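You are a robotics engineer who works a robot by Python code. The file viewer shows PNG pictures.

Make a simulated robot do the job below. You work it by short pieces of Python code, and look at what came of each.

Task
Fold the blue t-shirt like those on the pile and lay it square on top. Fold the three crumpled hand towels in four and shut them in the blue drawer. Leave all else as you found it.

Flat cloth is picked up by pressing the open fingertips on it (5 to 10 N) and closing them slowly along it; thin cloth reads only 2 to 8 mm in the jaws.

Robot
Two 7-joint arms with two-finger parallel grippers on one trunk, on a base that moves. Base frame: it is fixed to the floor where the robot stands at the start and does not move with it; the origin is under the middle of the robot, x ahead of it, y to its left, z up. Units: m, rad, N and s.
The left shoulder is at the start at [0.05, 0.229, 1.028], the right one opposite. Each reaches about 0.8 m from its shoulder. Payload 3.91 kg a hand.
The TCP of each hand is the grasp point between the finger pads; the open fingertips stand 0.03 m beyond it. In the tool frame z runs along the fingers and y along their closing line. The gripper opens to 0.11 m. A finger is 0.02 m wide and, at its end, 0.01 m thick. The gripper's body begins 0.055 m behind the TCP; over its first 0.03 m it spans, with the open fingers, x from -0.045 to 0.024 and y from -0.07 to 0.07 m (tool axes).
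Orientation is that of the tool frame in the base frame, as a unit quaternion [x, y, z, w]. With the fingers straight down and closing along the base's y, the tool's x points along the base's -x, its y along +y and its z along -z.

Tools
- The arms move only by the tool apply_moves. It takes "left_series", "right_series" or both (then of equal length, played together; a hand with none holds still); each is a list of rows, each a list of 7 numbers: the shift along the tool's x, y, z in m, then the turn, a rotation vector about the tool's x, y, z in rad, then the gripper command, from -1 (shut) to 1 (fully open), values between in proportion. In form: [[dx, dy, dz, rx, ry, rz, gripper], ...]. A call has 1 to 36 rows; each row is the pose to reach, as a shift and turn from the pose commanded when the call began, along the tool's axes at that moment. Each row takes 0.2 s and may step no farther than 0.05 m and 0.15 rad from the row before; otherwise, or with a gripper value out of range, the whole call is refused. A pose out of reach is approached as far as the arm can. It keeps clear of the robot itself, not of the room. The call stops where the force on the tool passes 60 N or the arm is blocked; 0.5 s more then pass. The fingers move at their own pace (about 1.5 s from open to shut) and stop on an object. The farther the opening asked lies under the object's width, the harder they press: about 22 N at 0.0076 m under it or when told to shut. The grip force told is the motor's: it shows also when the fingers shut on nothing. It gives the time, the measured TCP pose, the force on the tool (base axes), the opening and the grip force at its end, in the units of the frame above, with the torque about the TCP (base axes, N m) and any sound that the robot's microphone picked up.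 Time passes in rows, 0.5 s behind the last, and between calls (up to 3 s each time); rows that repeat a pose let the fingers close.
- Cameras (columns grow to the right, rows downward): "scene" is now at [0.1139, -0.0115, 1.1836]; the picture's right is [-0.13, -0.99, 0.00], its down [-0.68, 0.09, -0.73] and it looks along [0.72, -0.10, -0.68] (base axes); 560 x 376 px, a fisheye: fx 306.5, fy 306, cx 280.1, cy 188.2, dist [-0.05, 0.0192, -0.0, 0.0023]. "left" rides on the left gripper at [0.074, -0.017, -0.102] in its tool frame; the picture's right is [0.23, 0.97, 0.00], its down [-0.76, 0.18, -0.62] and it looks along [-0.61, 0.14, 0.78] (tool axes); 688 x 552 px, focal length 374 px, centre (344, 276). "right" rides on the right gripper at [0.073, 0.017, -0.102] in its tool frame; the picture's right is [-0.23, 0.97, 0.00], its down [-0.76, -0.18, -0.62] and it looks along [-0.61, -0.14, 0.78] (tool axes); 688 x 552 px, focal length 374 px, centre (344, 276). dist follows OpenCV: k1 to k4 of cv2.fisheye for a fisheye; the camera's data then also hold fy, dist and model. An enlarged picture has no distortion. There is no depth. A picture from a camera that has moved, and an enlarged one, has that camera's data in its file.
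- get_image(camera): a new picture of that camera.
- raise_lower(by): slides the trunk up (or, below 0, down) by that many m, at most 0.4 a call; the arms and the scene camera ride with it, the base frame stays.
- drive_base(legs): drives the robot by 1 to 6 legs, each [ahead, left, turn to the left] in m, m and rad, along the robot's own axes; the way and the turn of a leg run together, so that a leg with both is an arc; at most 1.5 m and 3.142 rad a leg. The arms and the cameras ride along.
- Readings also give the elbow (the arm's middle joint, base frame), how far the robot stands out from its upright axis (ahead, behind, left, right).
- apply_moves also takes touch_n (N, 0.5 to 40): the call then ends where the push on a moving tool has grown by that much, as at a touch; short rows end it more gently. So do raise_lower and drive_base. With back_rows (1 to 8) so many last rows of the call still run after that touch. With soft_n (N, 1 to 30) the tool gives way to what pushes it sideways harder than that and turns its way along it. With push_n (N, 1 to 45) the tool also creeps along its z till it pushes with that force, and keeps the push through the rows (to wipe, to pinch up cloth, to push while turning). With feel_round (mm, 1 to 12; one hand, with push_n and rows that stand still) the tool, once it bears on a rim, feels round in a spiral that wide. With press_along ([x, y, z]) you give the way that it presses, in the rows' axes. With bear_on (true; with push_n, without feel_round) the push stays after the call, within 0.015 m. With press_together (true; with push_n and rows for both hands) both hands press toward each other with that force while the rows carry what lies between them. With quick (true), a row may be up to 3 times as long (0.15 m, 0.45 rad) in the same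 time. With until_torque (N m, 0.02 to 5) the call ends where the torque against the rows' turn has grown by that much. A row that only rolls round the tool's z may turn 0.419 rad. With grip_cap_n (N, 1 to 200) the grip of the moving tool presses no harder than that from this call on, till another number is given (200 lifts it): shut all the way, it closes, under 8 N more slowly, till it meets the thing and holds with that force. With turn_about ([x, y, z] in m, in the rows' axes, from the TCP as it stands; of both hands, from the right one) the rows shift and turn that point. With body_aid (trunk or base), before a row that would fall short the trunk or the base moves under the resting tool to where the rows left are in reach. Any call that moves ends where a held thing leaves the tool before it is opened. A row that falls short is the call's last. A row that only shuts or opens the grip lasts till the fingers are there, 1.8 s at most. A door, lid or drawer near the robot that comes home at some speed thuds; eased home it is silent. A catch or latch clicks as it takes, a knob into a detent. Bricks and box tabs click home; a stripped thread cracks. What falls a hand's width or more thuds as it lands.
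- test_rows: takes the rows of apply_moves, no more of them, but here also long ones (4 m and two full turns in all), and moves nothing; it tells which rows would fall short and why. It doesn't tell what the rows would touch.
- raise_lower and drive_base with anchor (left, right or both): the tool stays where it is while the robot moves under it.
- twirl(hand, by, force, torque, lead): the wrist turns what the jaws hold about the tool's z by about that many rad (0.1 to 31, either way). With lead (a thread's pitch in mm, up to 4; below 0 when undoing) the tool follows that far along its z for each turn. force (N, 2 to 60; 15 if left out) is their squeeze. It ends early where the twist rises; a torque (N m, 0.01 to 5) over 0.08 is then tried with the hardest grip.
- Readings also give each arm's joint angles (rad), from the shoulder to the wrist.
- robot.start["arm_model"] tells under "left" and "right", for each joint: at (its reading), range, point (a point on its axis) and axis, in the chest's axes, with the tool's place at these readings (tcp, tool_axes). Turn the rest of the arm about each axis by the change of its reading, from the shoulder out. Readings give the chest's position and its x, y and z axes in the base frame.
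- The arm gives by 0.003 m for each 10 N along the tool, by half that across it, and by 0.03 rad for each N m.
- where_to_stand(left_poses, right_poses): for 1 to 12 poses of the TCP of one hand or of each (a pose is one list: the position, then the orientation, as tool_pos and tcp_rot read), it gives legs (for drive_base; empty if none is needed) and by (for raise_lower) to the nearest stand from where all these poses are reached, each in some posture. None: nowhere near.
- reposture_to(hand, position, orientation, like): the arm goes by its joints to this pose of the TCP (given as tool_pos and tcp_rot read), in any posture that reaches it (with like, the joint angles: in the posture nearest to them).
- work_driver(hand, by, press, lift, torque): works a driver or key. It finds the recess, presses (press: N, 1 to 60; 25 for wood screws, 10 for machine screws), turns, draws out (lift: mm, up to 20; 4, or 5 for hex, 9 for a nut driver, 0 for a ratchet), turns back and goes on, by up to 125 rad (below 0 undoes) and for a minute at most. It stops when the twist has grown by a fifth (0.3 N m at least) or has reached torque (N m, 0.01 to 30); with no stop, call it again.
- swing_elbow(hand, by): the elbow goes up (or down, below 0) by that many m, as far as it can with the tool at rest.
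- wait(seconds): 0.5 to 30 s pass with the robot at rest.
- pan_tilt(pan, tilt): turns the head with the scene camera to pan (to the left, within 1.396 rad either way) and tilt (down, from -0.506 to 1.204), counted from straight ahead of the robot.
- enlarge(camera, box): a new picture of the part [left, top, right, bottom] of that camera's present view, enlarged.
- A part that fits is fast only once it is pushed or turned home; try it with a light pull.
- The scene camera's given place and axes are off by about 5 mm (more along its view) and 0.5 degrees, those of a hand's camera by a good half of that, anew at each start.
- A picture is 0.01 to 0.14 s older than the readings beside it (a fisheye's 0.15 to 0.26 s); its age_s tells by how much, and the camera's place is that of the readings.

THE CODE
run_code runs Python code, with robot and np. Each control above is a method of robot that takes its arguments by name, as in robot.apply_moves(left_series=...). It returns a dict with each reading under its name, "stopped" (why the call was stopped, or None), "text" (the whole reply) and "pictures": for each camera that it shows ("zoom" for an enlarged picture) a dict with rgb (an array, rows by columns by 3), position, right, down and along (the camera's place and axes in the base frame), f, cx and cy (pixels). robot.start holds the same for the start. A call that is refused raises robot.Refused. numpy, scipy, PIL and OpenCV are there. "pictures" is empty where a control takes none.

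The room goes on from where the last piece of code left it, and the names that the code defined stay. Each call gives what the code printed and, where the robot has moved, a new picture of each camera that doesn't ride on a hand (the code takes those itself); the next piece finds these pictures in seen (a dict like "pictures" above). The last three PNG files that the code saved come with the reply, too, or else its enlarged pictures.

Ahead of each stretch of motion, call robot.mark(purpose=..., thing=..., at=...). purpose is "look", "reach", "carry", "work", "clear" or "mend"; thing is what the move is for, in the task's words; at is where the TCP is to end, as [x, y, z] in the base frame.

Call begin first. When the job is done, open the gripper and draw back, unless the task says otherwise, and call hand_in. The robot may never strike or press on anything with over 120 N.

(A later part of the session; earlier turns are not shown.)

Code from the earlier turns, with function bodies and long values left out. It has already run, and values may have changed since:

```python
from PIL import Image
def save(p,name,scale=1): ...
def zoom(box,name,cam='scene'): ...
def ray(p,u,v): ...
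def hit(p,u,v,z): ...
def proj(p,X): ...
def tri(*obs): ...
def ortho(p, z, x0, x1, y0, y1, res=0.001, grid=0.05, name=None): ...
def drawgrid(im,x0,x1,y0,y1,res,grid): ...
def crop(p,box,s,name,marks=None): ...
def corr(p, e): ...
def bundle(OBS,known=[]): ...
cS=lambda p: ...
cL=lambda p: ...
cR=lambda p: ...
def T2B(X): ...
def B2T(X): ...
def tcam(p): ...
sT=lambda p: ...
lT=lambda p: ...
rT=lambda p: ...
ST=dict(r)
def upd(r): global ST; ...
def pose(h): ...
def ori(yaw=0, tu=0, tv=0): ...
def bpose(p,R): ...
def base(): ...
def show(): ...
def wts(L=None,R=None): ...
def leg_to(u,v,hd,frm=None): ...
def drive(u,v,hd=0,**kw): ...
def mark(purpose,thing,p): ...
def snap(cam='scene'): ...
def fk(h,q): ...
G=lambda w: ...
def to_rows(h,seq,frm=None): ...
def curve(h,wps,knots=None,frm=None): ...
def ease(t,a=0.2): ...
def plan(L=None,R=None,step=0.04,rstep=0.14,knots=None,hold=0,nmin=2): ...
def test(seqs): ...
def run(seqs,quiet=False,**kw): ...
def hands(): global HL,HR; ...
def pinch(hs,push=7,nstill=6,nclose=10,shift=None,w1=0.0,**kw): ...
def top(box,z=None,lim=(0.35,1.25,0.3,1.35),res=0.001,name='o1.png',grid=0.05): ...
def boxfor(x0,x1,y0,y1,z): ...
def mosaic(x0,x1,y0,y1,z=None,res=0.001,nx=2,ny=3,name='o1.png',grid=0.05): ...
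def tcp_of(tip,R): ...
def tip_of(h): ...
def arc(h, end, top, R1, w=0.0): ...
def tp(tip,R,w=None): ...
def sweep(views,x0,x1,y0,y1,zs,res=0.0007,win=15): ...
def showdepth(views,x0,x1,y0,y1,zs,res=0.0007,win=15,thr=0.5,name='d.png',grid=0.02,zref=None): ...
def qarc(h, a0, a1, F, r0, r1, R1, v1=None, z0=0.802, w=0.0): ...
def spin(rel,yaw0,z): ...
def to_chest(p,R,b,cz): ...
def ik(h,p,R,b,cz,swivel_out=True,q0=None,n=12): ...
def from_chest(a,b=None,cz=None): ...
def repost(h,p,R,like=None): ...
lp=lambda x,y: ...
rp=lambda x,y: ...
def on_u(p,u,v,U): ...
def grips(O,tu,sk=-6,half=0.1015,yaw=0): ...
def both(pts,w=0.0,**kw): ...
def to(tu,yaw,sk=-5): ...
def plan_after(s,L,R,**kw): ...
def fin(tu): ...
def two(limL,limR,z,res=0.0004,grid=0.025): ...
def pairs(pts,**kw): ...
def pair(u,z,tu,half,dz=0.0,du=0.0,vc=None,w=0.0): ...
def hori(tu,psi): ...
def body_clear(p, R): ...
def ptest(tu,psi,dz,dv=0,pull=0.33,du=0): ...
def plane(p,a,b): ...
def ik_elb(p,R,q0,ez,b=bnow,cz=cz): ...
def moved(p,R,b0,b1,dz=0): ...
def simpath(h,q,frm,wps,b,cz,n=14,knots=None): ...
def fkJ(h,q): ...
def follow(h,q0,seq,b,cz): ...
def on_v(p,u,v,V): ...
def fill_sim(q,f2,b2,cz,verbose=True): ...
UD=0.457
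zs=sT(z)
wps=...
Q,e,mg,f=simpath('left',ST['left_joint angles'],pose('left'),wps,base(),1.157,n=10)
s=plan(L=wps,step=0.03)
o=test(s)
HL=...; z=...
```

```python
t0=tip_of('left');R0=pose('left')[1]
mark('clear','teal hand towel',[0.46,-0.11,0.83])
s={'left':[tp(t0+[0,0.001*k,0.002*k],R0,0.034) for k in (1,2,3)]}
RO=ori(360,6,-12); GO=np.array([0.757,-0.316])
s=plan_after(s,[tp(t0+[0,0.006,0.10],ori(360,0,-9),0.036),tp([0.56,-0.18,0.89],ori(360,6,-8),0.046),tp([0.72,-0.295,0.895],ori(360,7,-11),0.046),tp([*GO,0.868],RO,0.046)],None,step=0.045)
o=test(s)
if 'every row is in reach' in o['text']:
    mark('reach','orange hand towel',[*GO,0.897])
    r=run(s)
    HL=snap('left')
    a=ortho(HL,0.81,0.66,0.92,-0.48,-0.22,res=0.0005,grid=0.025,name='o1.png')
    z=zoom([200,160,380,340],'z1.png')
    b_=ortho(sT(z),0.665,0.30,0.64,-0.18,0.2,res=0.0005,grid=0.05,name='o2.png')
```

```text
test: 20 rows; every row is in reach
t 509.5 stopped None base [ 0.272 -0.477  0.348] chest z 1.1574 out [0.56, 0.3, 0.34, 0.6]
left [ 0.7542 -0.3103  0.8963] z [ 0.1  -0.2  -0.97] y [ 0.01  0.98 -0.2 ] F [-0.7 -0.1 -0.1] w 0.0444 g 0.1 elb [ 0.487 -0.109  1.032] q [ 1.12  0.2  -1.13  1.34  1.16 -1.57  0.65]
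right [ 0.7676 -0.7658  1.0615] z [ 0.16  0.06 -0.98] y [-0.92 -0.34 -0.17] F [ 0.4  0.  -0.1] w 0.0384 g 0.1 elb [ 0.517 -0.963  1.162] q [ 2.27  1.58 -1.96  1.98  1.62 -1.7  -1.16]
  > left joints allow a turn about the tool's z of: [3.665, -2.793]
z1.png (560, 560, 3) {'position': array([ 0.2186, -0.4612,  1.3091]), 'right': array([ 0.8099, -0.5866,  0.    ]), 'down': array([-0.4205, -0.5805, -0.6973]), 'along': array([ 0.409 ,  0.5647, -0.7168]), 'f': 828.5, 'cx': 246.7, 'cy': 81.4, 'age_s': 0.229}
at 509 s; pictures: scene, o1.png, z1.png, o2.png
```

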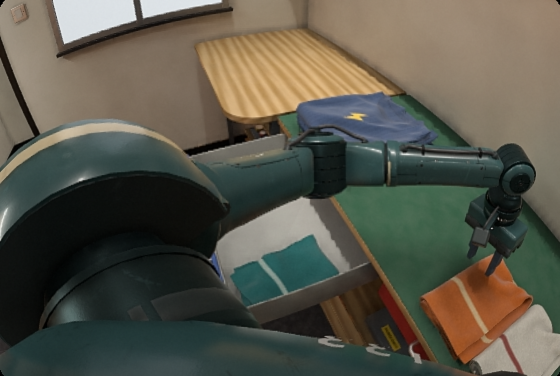

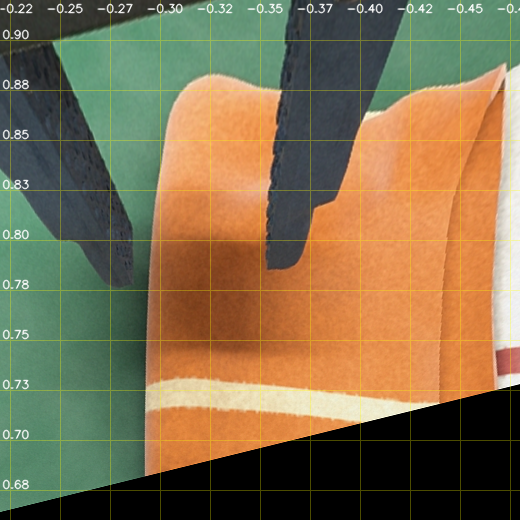

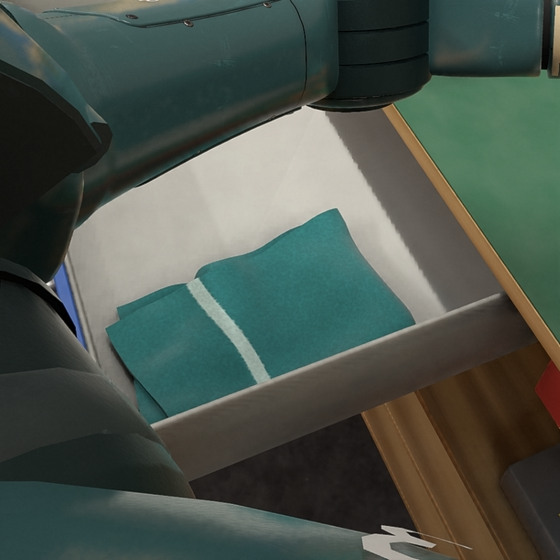

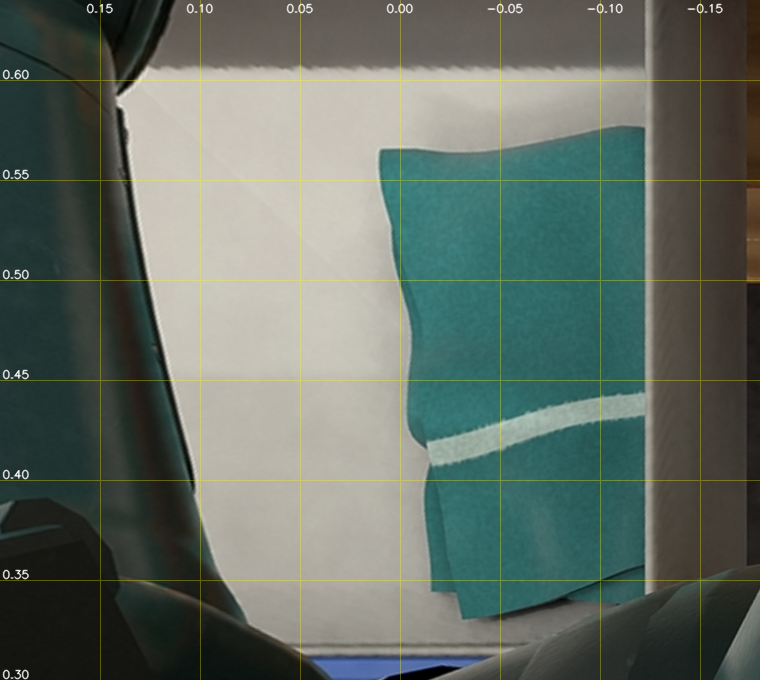

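```python
GO=np.array([0.754,-0.311])
mark('reach','orange hand towel',[*GO,0.842])
r=run(plan(L=[tp([*GO,0.814],RO,0.046)],step=0.03),quiet=True)
r=pinch(['left'],push=7,nstill=5,nclose=8,shift={'left':[0,-0.012,0.001]})
HL=snap('left'); save(HL,'hl.png')
if r['left_gripper_width']>0.0095:
    t0=tip_of('left')
    mark('carry','orange hand towel',[0.462,0.28,0.72])
    s=plan(L=[tp(t0+[0,0.004,0.05],ori(360,8,-9),0),tp([0.735,-0.315,0.98],ori(360,10,-4),0)],step=0.03)
    o=test(s)
    if 'every row is in reach' in o['text']:
        r=run(s)
        HL=snap('left'); save(HL,'hl2.png')
        z=zoom([400,150,560,330],'z1.png')
```

```text
t 513.7 stopped None base [ 0.272 -0.477  0.348] chest z 1.1572 out [0.56, 0.3, 0.34, 0.6]
left [ 0.754  -0.3171  0.8412] z [ 0.11 -0.21 -0.97] y [ 0.01  0.98 -0.21] F [1.7 2.7 9. ] w 0.0087 g 21.2 elb [ 0.48  -0.117  1.01 ] q [ 1.05  0.19 -1.18  1.28  1.1  -1.45  0.62]
right [ 0.7671 -0.7659  1.0616] z [ 0.16  0.06 -0.98] y [-0.92 -0.34 -0.17] F [ 0.3  0.2 -0.2] w 0.0384 g 0.1 elb [ 0.517 -0.963  1.162] q [ 2.27  1.58 -1.96  1.98  1.62 -1.7  -1.16]
  > left joints allow a turn about the tool's z of: [3.665, -2.967]
at 514 s; pictures: scene, hl.png
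```

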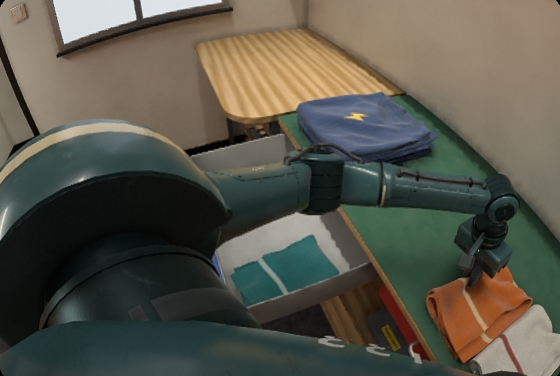

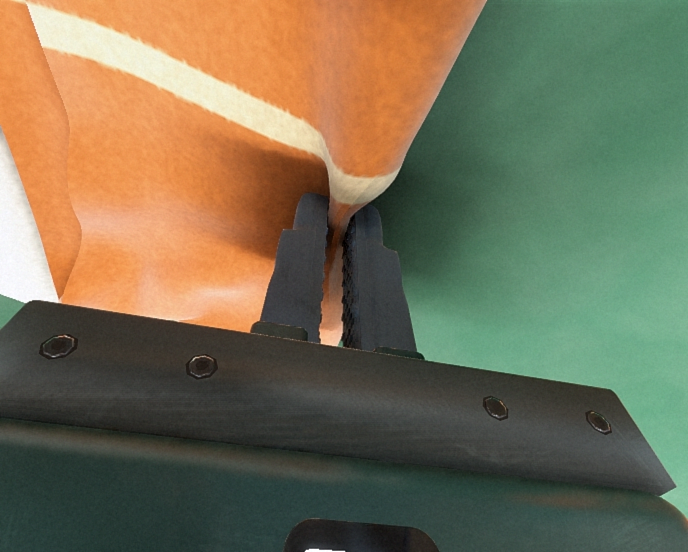

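```python
t0=tip_of('left')
mark('carry','orange hand towel',[0.462,0.28,0.72])
s=plan(L=[tp(t0+[0,0.0,0.075],ori(360,8,-9),0)],step=0.025)
r=run(s)
HL=snap('left'); save(HL,'hl2.png')
z=zoom([400,220,545,365],'z1.png')
HR=snap('right')
```

```text
t 515.0 stopped None base [ 0.272 -0.477  0.348] chest z 1.1572 out [0.55, 0.3, 0.34, 0.6]
left [ 0.7516 -0.3197  0.9117] z [ 0.13 -0.16 -0.98] y [ 0.01  0.99 -0.16] F [-0.6 -0.6 -0.6] w 0.0083 g 20.6 elb [ 0.492 -0.112  1.038] q [ 1.15  0.19 -1.14  1.39  1.13 -1.6   0.71]
right [ 0.7676 -0.7658  1.0616] z [ 0.16  0.06 -0.98] y [-0.92 -0.34 -0.17] F [0.2 0.1 0. ] w 0.0384 g 0.0 elb [ 0.517 -0.963  1.162] q [ 2.27  1.58 -1.96  1.98  1.62 -1.7  -1.16]
  > left joints allow a turn about the tool's z of: [3.665, -2.793]
z1.png (560, 560, 3) {'position': array([ 0.2186, -0.4613,  1.3088]), 'right': array([ 0.8099, -0.5866,  0.    ]), 'down': array([-0.4205, -0.5805, -0.6973]), 'along': array([ 0.409 ,  0.5647, -0.7168]), 'f': 509.1, 'cx': -212.9, 'cy': -6.7, 'age_s': 0.205}
at 515 s; pictures: scene, hl2.png, z1.png
```

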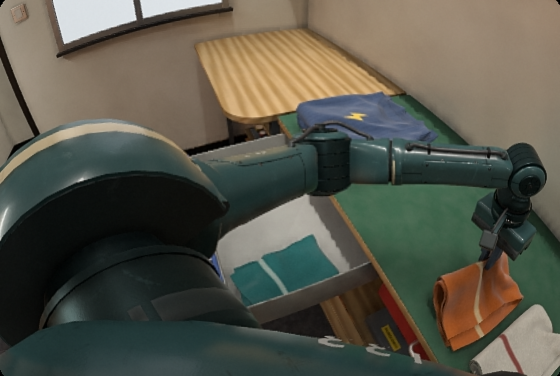

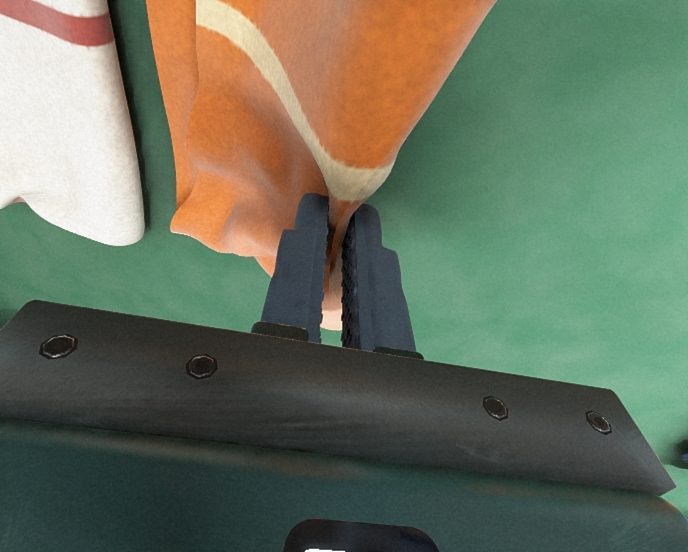

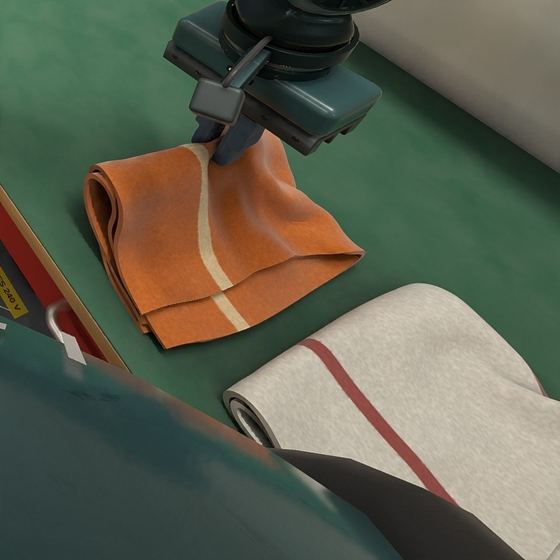

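```python
UD=0.457
wps=[tp([0.735,-0.315,0.98],ori(360,10,-5),0),tp([0.54,-0.15,0.98],ori(360,9,-6),0),tp([UD,0.0,0.935],ori(360,6,-10),0),tp([UD,0.045,0.86],ori(360,5,-13),0),tp([UD,0.06,0.825],ori(360,5,-14),0)]
Q,e,mg,f=simpath('left',ST['left_joint angles'],pose('left'),wps,base(),1.157,n=20); print(Q[-1].round(2),e,mg.round(2),Q[:,1].max())
wl=[tp([UD,0.09,0.792],ori(360,5,-14),0),tp([UD,0.15,0.748],ori(360,5,-8),0),tp([UD,0.205,0.705],ori(360,5,2),0),tp([UD,0.272,0.69],ori(360,5,12),0)]
Q2,e2,mg2,f2=simpath('left',Q[-1],f,wl,base(),1.157,n=12); print(Q2[-1].round(2),e2,mg2.round(2),Q2[:,1].max())
s=plan(L=wps,step=0.045)
o=test(s)
o2=test(plan_after(s,wl,None))
if 'every row is in reach' in o['text'] and 'every row is in reach' in o2['text']:
    r=run(s)
    HL=snap('left'); save(HL,'hl.png')
    z=zoom([190,130,370,310],'z1.png')
```

```text
[ 0.55  1.52 -0.89  1.73  1.74 -1.2  -0.23] 0.0004182727987241397 [1.68 0.59 1.42 0.23 1.09 0.13 2.08] 1.6743153447348122
[ 0.62  1.11 -0.97  0.87  1.32 -0.92 -0.61] 0.0004950006312892663 [1.68 1.05 1.59 0.8  1.12 0.81 2.4 ] 1.5131229280972738
test: 23 rows; every row is in reach
test: 31 rows; every row is in reach
t 520.2 stopped None base [ 0.272 -0.477  0.348] chest z 1.1563 out [0.42, 0.3, 0.59, 0.6]
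left [0.4542 0.0667 0.8522] z [ 0.09 -0.24 -0.97] y [ 0.01  0.97 -0.24] F [-0.8 -0.  -0.7] w 0.0083 g 19.9 elb [0.161 0.053 1.139] q [ 0.76  1.52 -1.11  1.72  1.76 -1.18 -0.24]
right [ 0.7676 -0.7658  1.0615] z [ 0.16  0.06 -0.98] y [-0.92 -0.34 -0.17] F [-0.3  0.4  0. ] w 0.0384 g 0.0 elb [ 0.517 -0.963  1.161] q [ 2.27  1.58 -1.96  1.98  1.62 -1.7  -1.16]
  > left joints allow a turn about the tool's z of: [2.618, -3.142]
z1.png (560, 560, 3) {'position': array([ 0.2186, -0.4612,  1.308 ]), 'right': array([ 0.8099, -0.5866,  0.    ]), 'down': array([-0.4205, -0.5805, -0.6972]), 'along': array([ 0.409 ,  0.5647, -0.7168]), 'f': 863.3, 'cx': 280.2, 'cy': 176.0, 'age_s': 0.231}
at 521 s; pictures: scene, hl.png, z1.png
```

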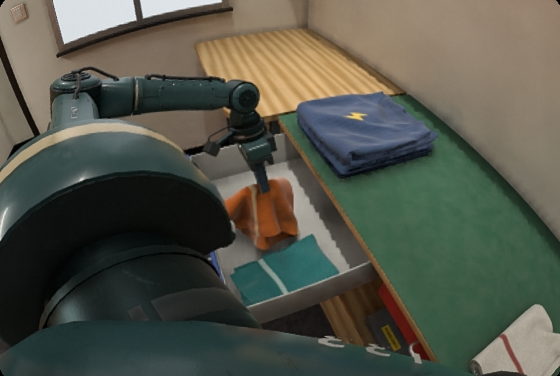

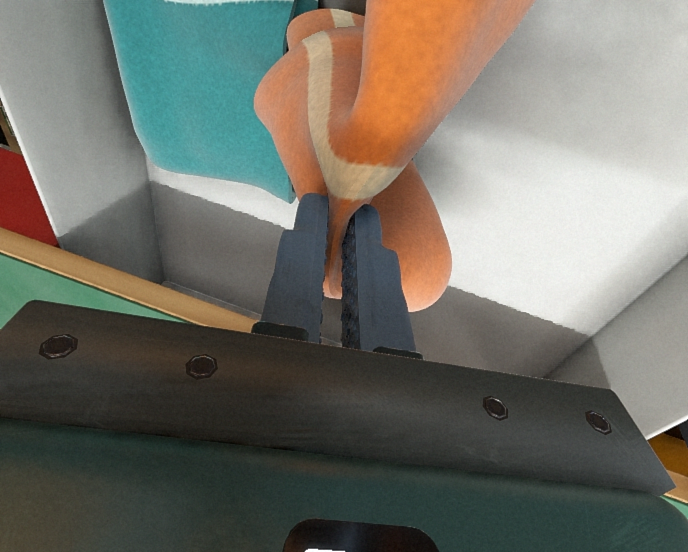

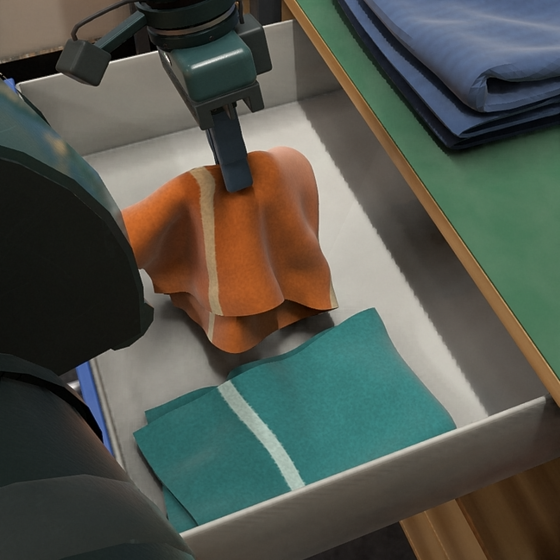

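```python
TV=lT(zoom([90,0,350,215],'z2.png',cam='left'))
s=plan(L=wl,step=0.022)
o=test(s)
if 'every row is in reach' in o['text']:
    r=run(s)
    HL=snap('left'); save(HL,'hl.png')
    z=zoom([190,110,370,290],'z1.png')
```

```text
z2.png (552, 688, 3) {'position': array([ 0.3782, -0.0224,  0.9493]), 'right': array([ 0.0259,  0.966 , -0.2574]), 'down': array([0.7656, 0.1463, 0.6263]), 'along': array([ 0.6427, -0.2132, -0.7358]), 'f': 961.6, 'cx': 662.4, 'cy': 708.6, 'age_s': 0.097}
test: 15 rows; every row is in reach
t 525.0 stopped None base [ 0.272 -0.477  0.348] chest z 1.1567 out [0.47, 0.3, 0.69, 0.6]
left [0.4542 0.2659 0.7197] z [ 0.09  0.21 -0.97] y [-0.01  0.98  0.21] F [-1.  -0.4 -0.3] w 0.008 g 19.4 elb [0.247 0.046 1.052] q [ 0.75  1.13 -1.2   0.86  1.44 -0.86 -0.61]
right [ 0.7676 -0.7658  1.0614] z [ 0.16  0.06 -0.98] y [-0.92 -0.34 -0.17] F [ 0.1  0.4 -0.5] w 0.0384 g 0.0 elb [ 0.517 -0.963  1.162] q [ 2.27  1.58 -1.96  1.98  1.62 -1.7  -1.16]
  > left joints allow a turn about the tool's z of: [2.269, -3.491]
z1.png (560, 560, 3) {'position': array([ 0.2185, -0.4612,  1.3084]), 'right': array([ 0.8099, -0.5866,  0.    ]), 'down': array([-0.4204, -0.5805, -0.6973]), 'along': array([ 0.409 ,  0.5647, -0.7168]), 'f': 880.8, 'cx': 280.0, 'cy': 240.8, 'age_s': 0.215}
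at 525 s; pictures: scene, z2.png, hl.png, z1.png
```

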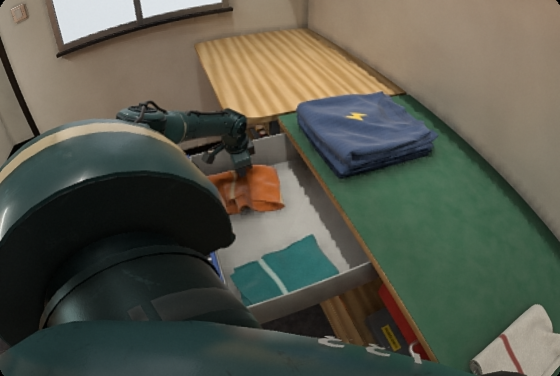

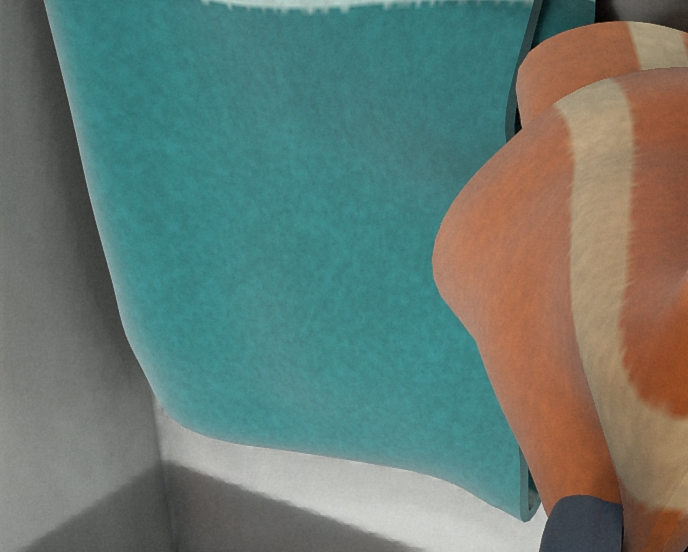

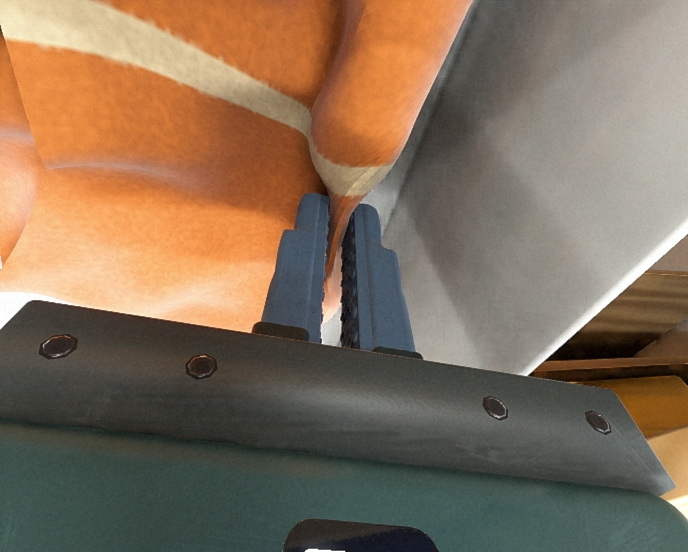

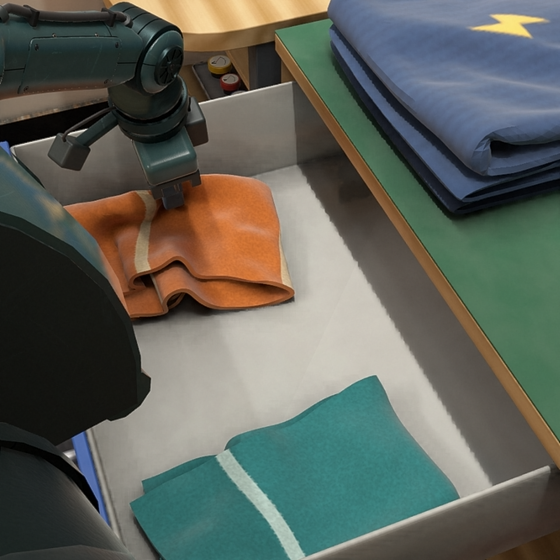

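```python
t0=tip_of('left')
s=plan(L=[tp(t0+[0.025,-0.002,-0.008],ori(360,6,12),0),tp(t0+[0.05,-0.002,-0.012],ori(360,6,12),0)],step=0.015)
o=test(s)
if 'every row is in reach' in o['text']:
    r=run(s)
    HL=snap('left'); save(HL,'hl.png')
    z=zoom([195,140,315,260],'z1.png')
```

```text
test: 5 rows; every row is in reach
t 526.5 stopped None base [ 0.272 -0.477  0.348] chest z 1.1567 out [0.51, 0.3, 0.67, 0.6]
left [0.5042 0.2632 0.7074] z [ 0.1   0.21 -0.97] y [-0.01  0.98  0.21] F [-1.1 -0.2 -0.3] w 0.008 g 19.5 elb [0.3  0.03 1.03] q [ 0.83  0.94 -1.19  0.62  1.4  -0.88 -0.67]
right [ 0.7676 -0.7658  1.0615] z [ 0.16  0.06 -0.98] y [-0.92 -0.34 -0.17] F [-0.2  0.4 -0.2] w 0.0384 g 0.0 elb [ 0.517 -0.963  1.162] q [ 2.27  1.58 -1.96  1.98  1.62 -1.7  -1.16]
  > left joints allow a turn about the tool's z of: [2.269, -3.665]
z1.png (560, 560, 3) {'position': array([ 0.2186, -0.4612,  1.3084]), 'right': array([ 0.8099, -0.5866,  0.    ]), 'down': array([-0.4204, -0.5805, -0.6973]), 'along': array([ 0.409 ,  0.5647, -0.7168]), 'f': 1362.4, 'cx': 399.4, 'cy': 223.2, 'age_s': 0.23}
at 527 s; pictures: scene, hl.png, z1.png
```

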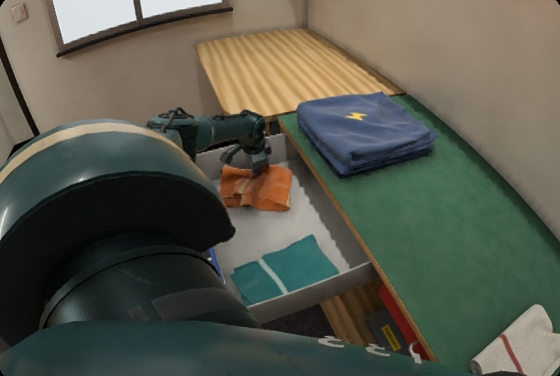

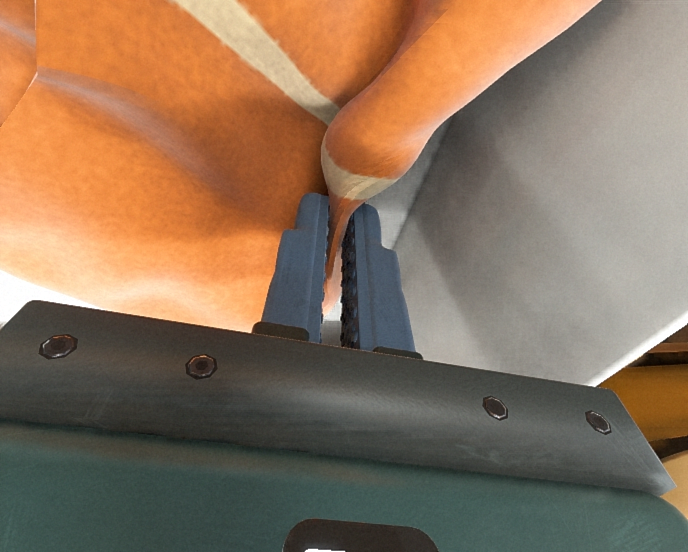

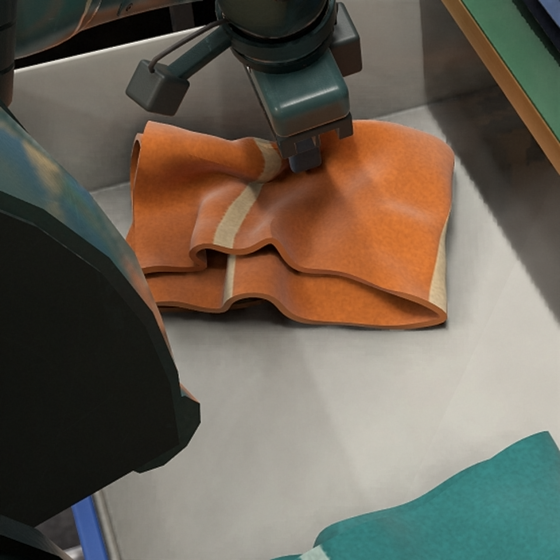

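```python
t0=tip_of('left');Rr_=ori(360,6,12)
s=plan(L=[tp([0.447,0.268,0.676],Rr_,0)],step=0.018)
t1=np.array([0.447,0.268,0.676])
s['left']+=[tp(t1+[0,0,0.002*k],Rr_,0.036) for k in (1,2,3)]
s=plan_after(s,[tp(t1+[0,-0.004,0.06],Rr_,0.036),tp([0.44,0.235,0.80],ori(335,5,12),0.036)],None,step=0.04)
o=test(s)
if 'every row is in reach' in o['text']:
    mark('clear','orange hand towel',[0.44,0.23,0.83])
    r=run(s)
    HL=snap('left'); save(HL,'hl.png')
    z=zoom([195,140,315,260],'z1.png')
    b_=ortho(sT(z),0.668,0.30,0.64,0.08,0.38,res=0.0005,grid=0.025,name='o2.png')
```

```text
test: 14 rows; every row is in reach
t 529.9 stopped None base [ 0.272 -0.477  0.348] chest z 1.1567 out [0.45, 0.3, 0.66, 0.6]
left [0.438  0.2296 0.8302] z [ 0.08  0.2  -0.98] y [0.41 0.88 0.22] F [-0.6 -0.1  0. ] w 0.036 g 0.0 elb [0.177 0.056 1.123] q [ 0.76  1.45 -1.12  1.38  1.37 -1.05 -0.79]
right [ 0.7676 -0.7658  1.0615] z [ 0.16  0.06 -0.98] y [-0.92 -0.34 -0.17] F [ 0.1  0.2 -0.3] w 0.0384 g 0.1 elb [ 0.517 -0.963  1.162] q [ 2.27  1.58 -1.96  1.98  1.62 -1.7  -1.16]
  > left joints allow a turn about the tool's z of: [2.094, -3.665]
z1.png (560, 560, 3) {'position': array([ 0.2186, -0.4612,  1.3084]), 'right': array([ 0.8099, -0.5866,  0.    ]), 'down': array([-0.4205, -0.5805, -0.6972]), 'along': array([ 0.409 ,  0.5647, -0.7168]), 'f': 1362.4, 'cx': 399.4, 'cy': 223.2, 'age_s': 0.216}
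at 530 s; pictures: scene, hl.png, z1.png, o2.png
```

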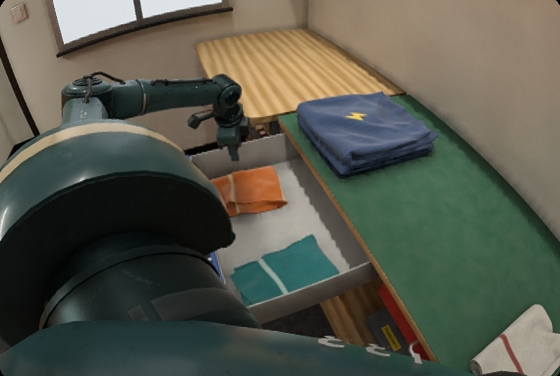

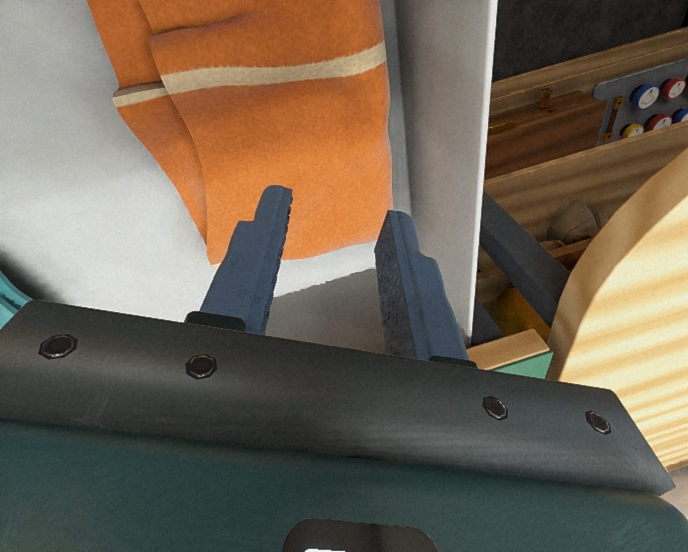

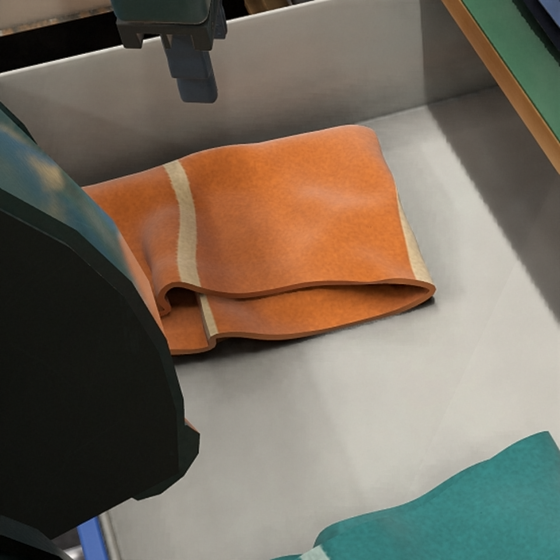

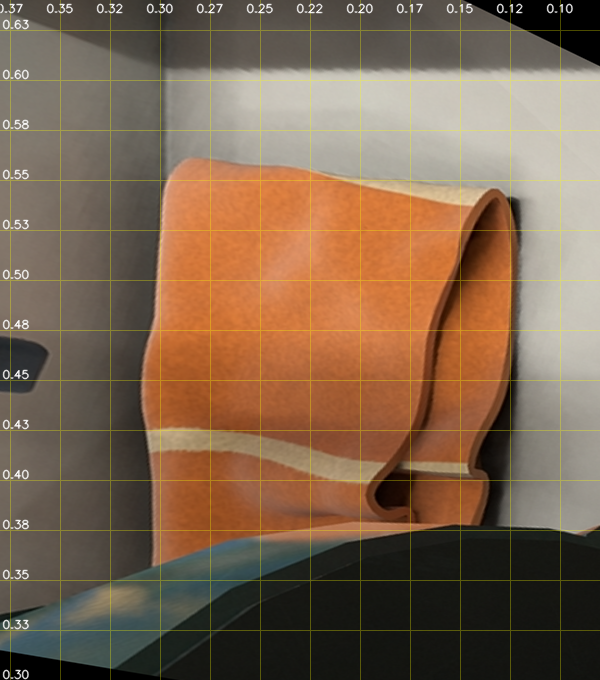

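```python
a=ortho(HL,0.672,0.30,0.64,0.08,0.38,res=0.0005,grid=0.025,name='o1.png')
zz=zoom([70,0,410,275],'z2.png',cam='left')
zs=zoom([215,185,295,235],'z3.png')
```

```text
z2.png (552, 688, 3) {'position': array([0.401 , 0.1276, 0.9274]), 'right': array([0.4294, 0.8773, 0.2146]), 'down': array([ 0.6192, -0.4589,  0.6372]), 'along': array([ 0.6575, -0.1407, -0.7402]), 'f': 751.8, 'cx': 552.8, 'cy': 554.0, 'age_s': 0.082}
z3.png (560, 560, 3) {'position': array([ 0.2186, -0.4612,  1.3084]), 'right': array([ 0.8099, -0.5866,  0.    ]), 'down': array([-0.4205, -0.5805, -0.6972]), 'along': array([ 0.409 ,  0.5647, -0.7168]), 'f': 2089.0, 'cx': 456.2, 'cy': 126.7, 'age_s': 0.216}
at 530 s; pictures: o1.png, z2.png, z3.png
```

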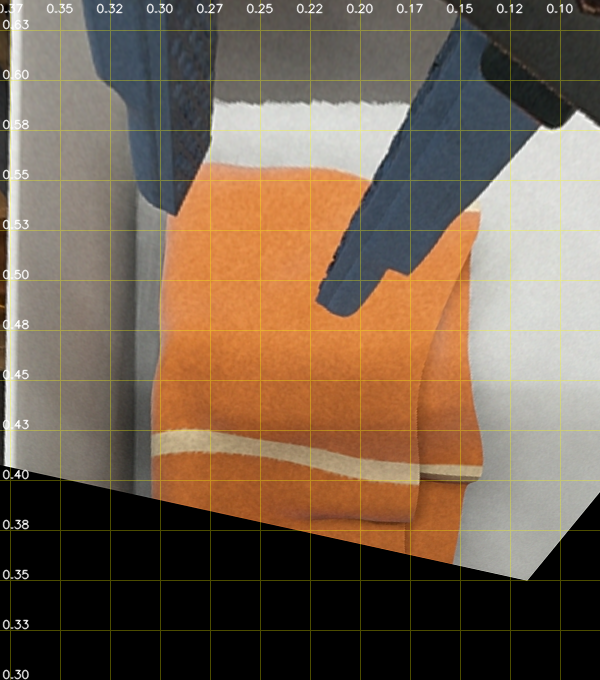

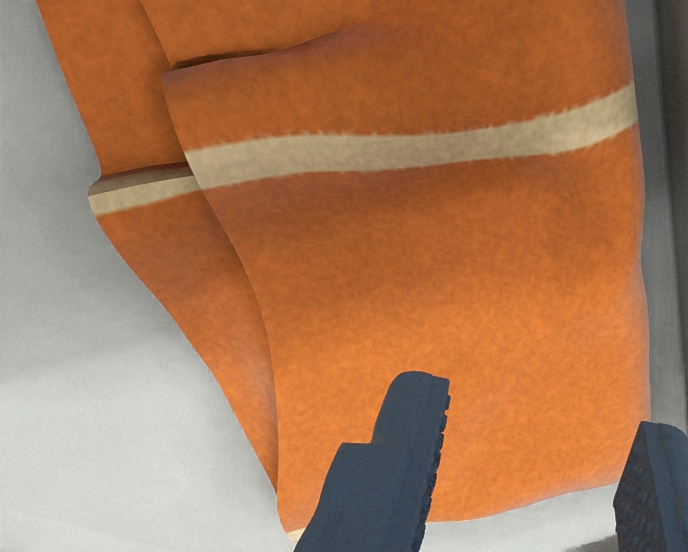

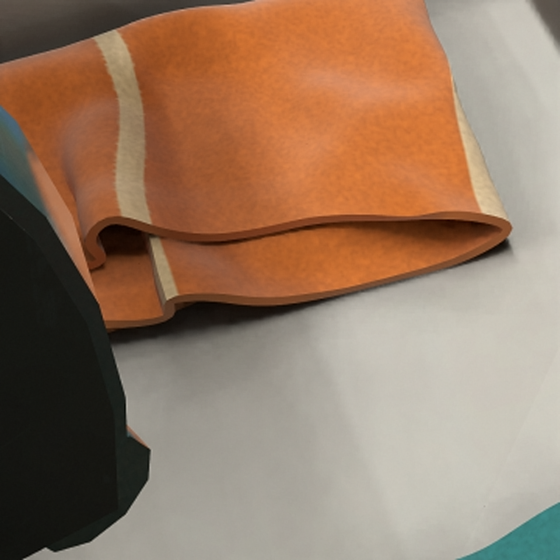

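```python
A=lT(zz);B=sT(zs)
print('top stripe edge',tri((A,195,170),(B,138,221)))
print('inner stripe edge',tri((A,93,203),(B,171,301)))
print('far corner',tri((A,283,533),(B,505,224)))
print('top hump edge',tri((A,163,73),(B,88,240)))
print('stripe at spine',tri((A,628,103),(B,108,36)))
im=B['rgb'][240:400,60:540].astype(float); im=(np.clip(im/110,0,1)**0.55*255).astype(np.uint8)
Image.fromarray(im).resize((1440,480),Image.BICUBIC).save('z1.png')
```

```text
top stripe edge (array([0.4012, 0.1746, 0.6854]), [0.0006, 0.0006])
inner stripe edge (array([0.4043, 0.1406, 0.6726]), [0.0003, 0.0003])
far corner (array([0.5431, 0.1361, 0.6636]), [0.0023, 0.0023])
top hump edge (array([0.3799, 0.1769, 0.68  ]), [0.0013, 0.0013])
stripe at spine (array([0.4195, 0.3038, 0.6673]), [0.001, 0.001])
at 530 s; pictures: z1.png
```

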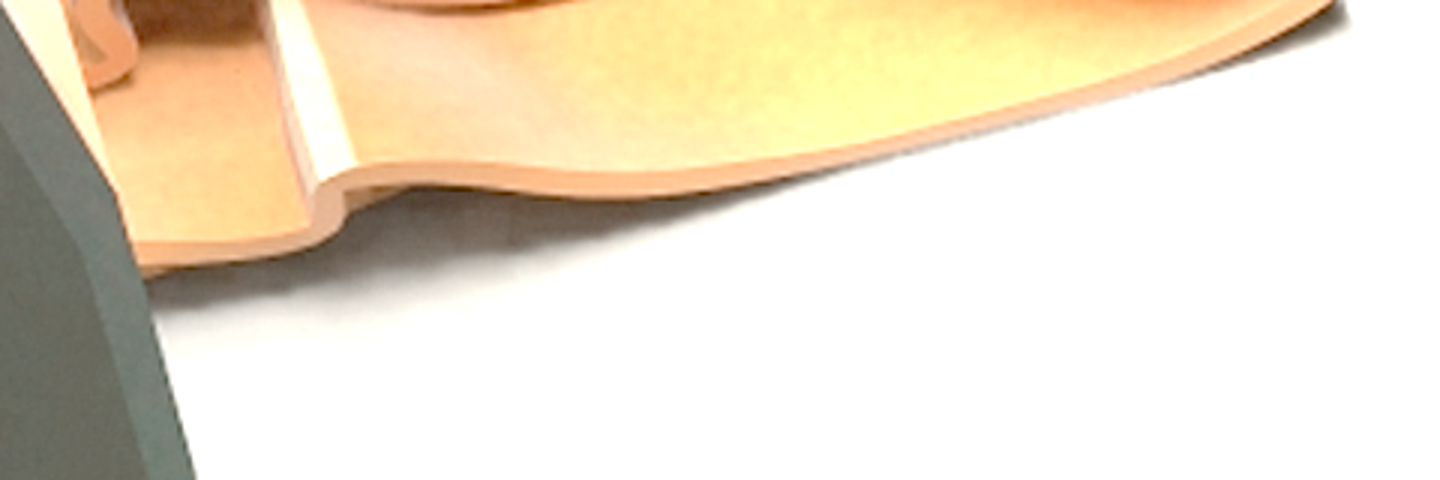

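```python
RW=ori(360,7,-12); GW=np.array([0.771,-0.479])
wps=[tp([0.48,0.08,0.88],ori(350,7,2),0.046),tp([0.66,-0.28,0.91],ori(360,8,-8),0.046),tp([0.755,-0.455,0.895],RW,0.046),tp([*GW,0.868],RW,0.046)]
Q,e,mg,f=simpath('left',ST['left_joint angles'],pose('left'),wps,base(),1.157,n=20); print(Q[-1].round(2),e,mg.round(2),Q[:,1].max())
s=plan(L=wps,step=0.048)
o=test(s); o2=test(plan_after(s,[tp([GW[0],GW[1]-0.012,0.808],RW,0.046)],None))
if 'every row is in reach' in o['text'] and 'every row is in reach' in o2['text']:
    mark('reach','white hand towel',[*GW,0.897])
    r=run(s)
    HL=snap('left'); save(HL,'hl.png')
    a=ortho(HL,0.81,0.66,0.92,-0.65,-0.39,res=0.0005,grid=0.025,name='o1.png')
```

```text
[ 1.18 -0.2  -1.25  1.08  1.09 -1.48  0.83] 0.00015286206098447108 [1.77 0.2  1.31 0.39 1.41 0.31 2.06] 1.5618067928081607
test: 23 rows; every row is in reach
test: 25 rows; every row is in reach
t 534.9 stopped None base [ 0.272 -0.477  0.348] chest z 1.1566 out [0.52, 0.3, 0.3, 0.6]
left [ 0.768  -0.4727  0.895 ] z [ 0.12 -0.2  -0.97] y [ 0.01  0.98 -0.2 ] F [-0.6 -0.2  0. ] w 0.0461 g 0.0 elb [ 0.531 -0.225  1.051] q [ 1.19 -0.19 -1.28  1.08  1.11 -1.46  0.83]
right [ 0.7676 -0.7658  1.0615] z [ 0.16  0.06 -0.98] y [-0.92 -0.34 -0.17] F [0.2 0.1 0. ] w 0.0384 g 0.1 elb [ 0.517 -0.963  1.162] q [ 2.27  1.58 -1.96  1.98  1.62 -1.7  -1.16]
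  > left joints allow a turn about the tool's z of: [3.84, -2.269]
at 535 s; pictures: scene, hl.png, o1.png
```

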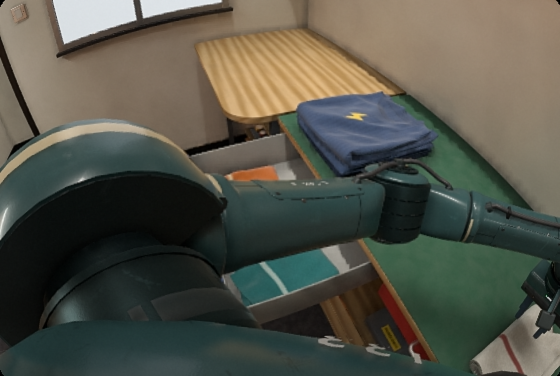

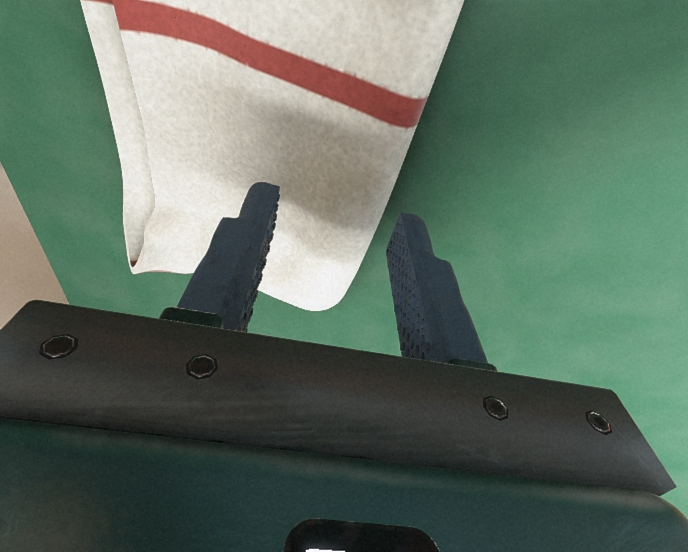

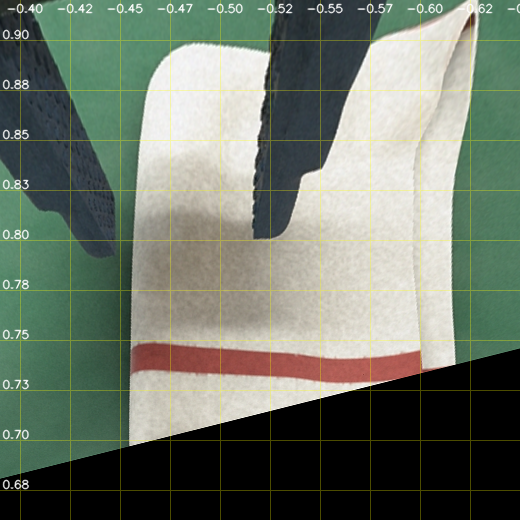

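```python
GW=np.array([0.769,-0.4755])
mark('reach','white hand towel',[*GW,0.842])
r=run(plan(L=[tp([*GW,0.814],RW,0.049)],step=0.03),quiet=True)
r=pinch(['left'],push=7,nstill=5,nclose=8,shift={'left':[0,-0.013,0.001]})
HL=snap('left'); save(HL,'hl.png')
if r['left_gripper_width']>0.008 and r['left_grip_force']>17:
    t0=tip_of('left')
    mark('carry','white hand towel',[0.457,0.11,0.71])
    s=plan(L=[tp(t0+[0,0.004,0.05],ori(360,8,-9),0),tp([0.745,-0.465,0.98],ori(360,10,-5),0)],step=0.03)
    o=test(s)
    if 'every row is in reach' in o['text']:
        r=run(s)
        HL=snap('left'); save(HL,'hl2.png')
        z=zoom([450,230,560,376],'z1.png')
```

```text
t 539.2 stopped None base [ 0.272 -0.477  0.348] chest z 1.1566 out [0.51, 0.3, 0.3, 0.6]
left [ 0.7677 -0.4834  0.8417] z [ 0.14 -0.21 -0.97] y [ 0.02  0.98 -0.21] F [2.3 1.9 9.6] w 0.009 g 21.9 elb [ 0.521 -0.239  1.028] q [ 1.1  -0.23 -1.32  0.99  1.04 -1.35  0.8 ]
right [ 0.7671 -0.7657  1.0618] z [ 0.16  0.06 -0.98] y [-0.92 -0.34 -0.17] F [ 0.1  0.1 -0.2] w 0.0384 g 0.0 elb [ 0.517 -0.963  1.161] q [ 2.27  1.58 -1.96  1.98  1.62 -1.7  -1.16]
  > left joints allow a turn about the tool's z of: [3.84, -2.269]
test: 8 rows; every row is in reach
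t 541.4 stopped None base [ 0.272 -0.477  0.348] chest z 1.1561 out [0.49, 0.3, 0.3, 0.6]
left [ 0.7405 -0.4633  1.0054] z [ 0.16 -0.09 -0.98] y [ 0.01  1.   -0.09] F [-0.5 -0.3 -0.8] w 0.0085 g 22.3 elb [ 0.544 -0.214  1.101] q [ 1.36 -0.18 -1.19  1.28  1.15 -1.74  0.99]
right [ 0.7676 -0.7659  1.0616] z [ 0.16  0.06 -0.98] y [-0.92 -0.34 -0.17] F [ 0.1  0.5 -0.2] w 0.0384 g 0.0 elb [ 0.517 -0.963  1.161] q [ 2.27  1.58 -1.96  1.98  1.62 -1.7  -1.16]
  > left joints allow a turn about the tool's z of: [4.014, -2.094]
z1.png (560, 560, 3) {'position': array([ 0.2186, -0.4613,  1.3079]), 'right': array([ 8.099e-01, -5.866e-01, -1.000e-04]), 'down': array([-0.4205, -0.5805, -0.6973]), 'along': array([ 0.409 ,  0.5647, -0.7168]), 'f': 281.7, 'cx': -44.2, 'cy': -44.2, 'age_s': 0.222}
at 542 s; pictures: scene, hl.png, hl2.png, z1.png
```

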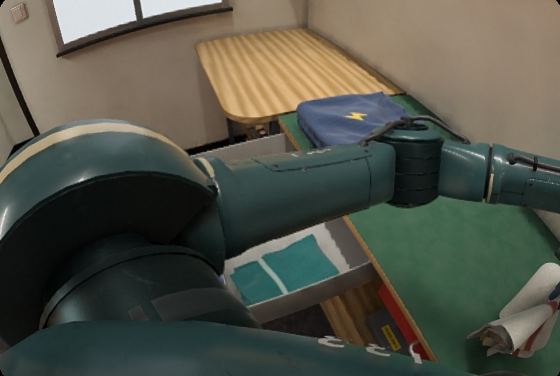

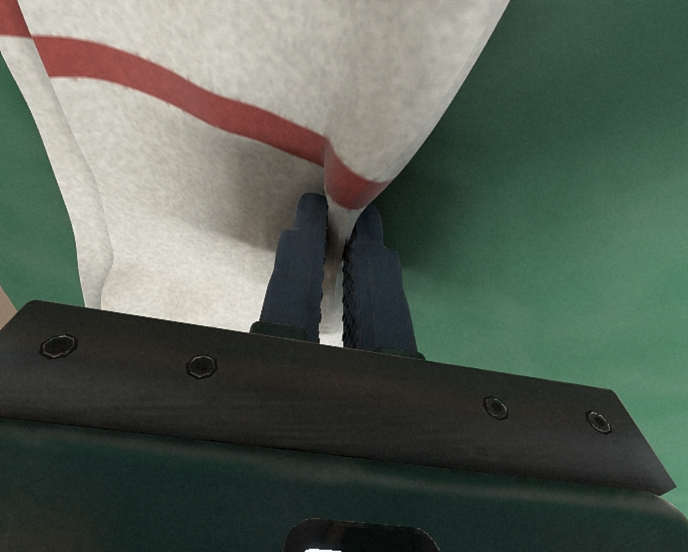

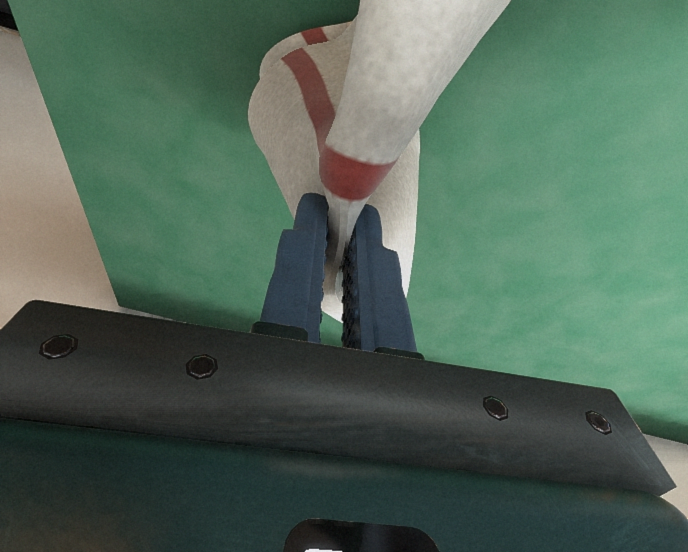

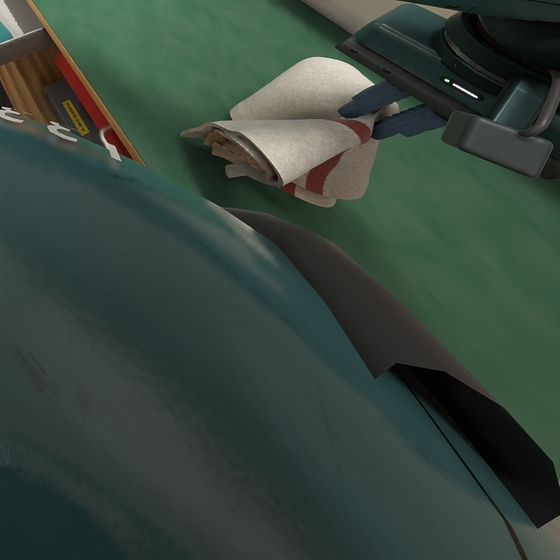

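```python
UD=0.457
wps=[tp([0.58,-0.22,0.985],ori(360,10,-6),0),tp([UD+0.003,-0.085,0.96],ori(360,7,-10),0),tp([UD,-0.07,0.89],ori(360,6,-13),0),tp([UD,-0.06,0.845],ori(360,6,-15),0)]
Q,e,mg,f=simpath('left',ST['left_joint angles'],pose('left'),wps,base(),1.157,n=20); print(Q[-1].round(2),e,mg.round(2),Q[:,1].max())
wl=[tp([UD,-0.03,0.812],ori(360,6,-16),0),tp([UD,0.02,0.765],ori(360,6,-16),0),tp([UD,0.068,0.713],ori(360,6,-15),0),tp([UD,0.118,0.680],ori(360,6,-13),0)]
Q2,e2,mg2,f2=simpath('left',Q[-1],f,wl,base(),1.157,n=12); print(Q2[-1].round(2),e2,mg2.round(2),Q2[:,1].max())
s=plan(L=wps,step=0.045)
o=test(s)
o2=test(plan_after(s,wl,None))
if 'every row is in reach' in o['text'] and 'every row is in reach' in o2['text']:
    r=run(s)
    HL=snap('left'); save(HL,'hl.png')
    z=zoom([200,140,380,320],'z1.png')
```

```text
[ 0.54  1.56 -0.9   2.15  1.61 -1.11  0.18] 0.00038295113316438867 [1.61 0.24 1.38 0.15 1.12 0.12 1.93] 1.6168074189565536
[ 0.48  1.2  -0.98  1.2   1.69 -1.05 -0.57] 0.00040768943431757076 [1.6  1.   1.58 0.38 1.17 0.9  2.44] 1.5607980152338539
test: 21 rows; every row is in reach
test: 29 rows; every row is in reach
t 548.9 stopped None base [ 0.272 -0.477  0.348] chest z 1.1563 out [0.42, 0.3, 0.6, 0.6]
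left [ 0.4526 -0.0528  0.8749] z [ 0.1  -0.26 -0.96] y [ 0.01  0.97 -0.26] F [-0.8 -0.2 -0.6] w 0.0085 g 21.6 elb [0.152 0.052 1.149] q [ 0.75  1.57 -1.11  2.15  1.61 -1.11  0.18]
right [ 0.7676 -0.7658  1.0615] z [ 0.16  0.06 -0.98] y [-0.92 -0.34 -0.17] F [ 0.5  0.3 -0.3] w 0.0384 g 0.0 elb [ 0.517 -0.963  1.161] q [ 2.27  1.58 -1.96  1.98  1.62 -1.7  -1.16]
  > left joints allow a turn about the tool's z of: [3.142, -2.793]
z1.png (560, 560, 3) {'position': array([ 0.2186, -0.4613,  1.3081]), 'right': array([ 0.8099, -0.5866,  0.    ]), 'down': array([-0.4205, -0.5805, -0.6973]), 'along': array([ 0.409 ,  0.5647, -0.7168]), 'f': 851.5, 'cx': 246.7, 'cy': 143.4, 'age_s': 0.202}
at 549 s; pictures: scene, hl.png, z1.png
```

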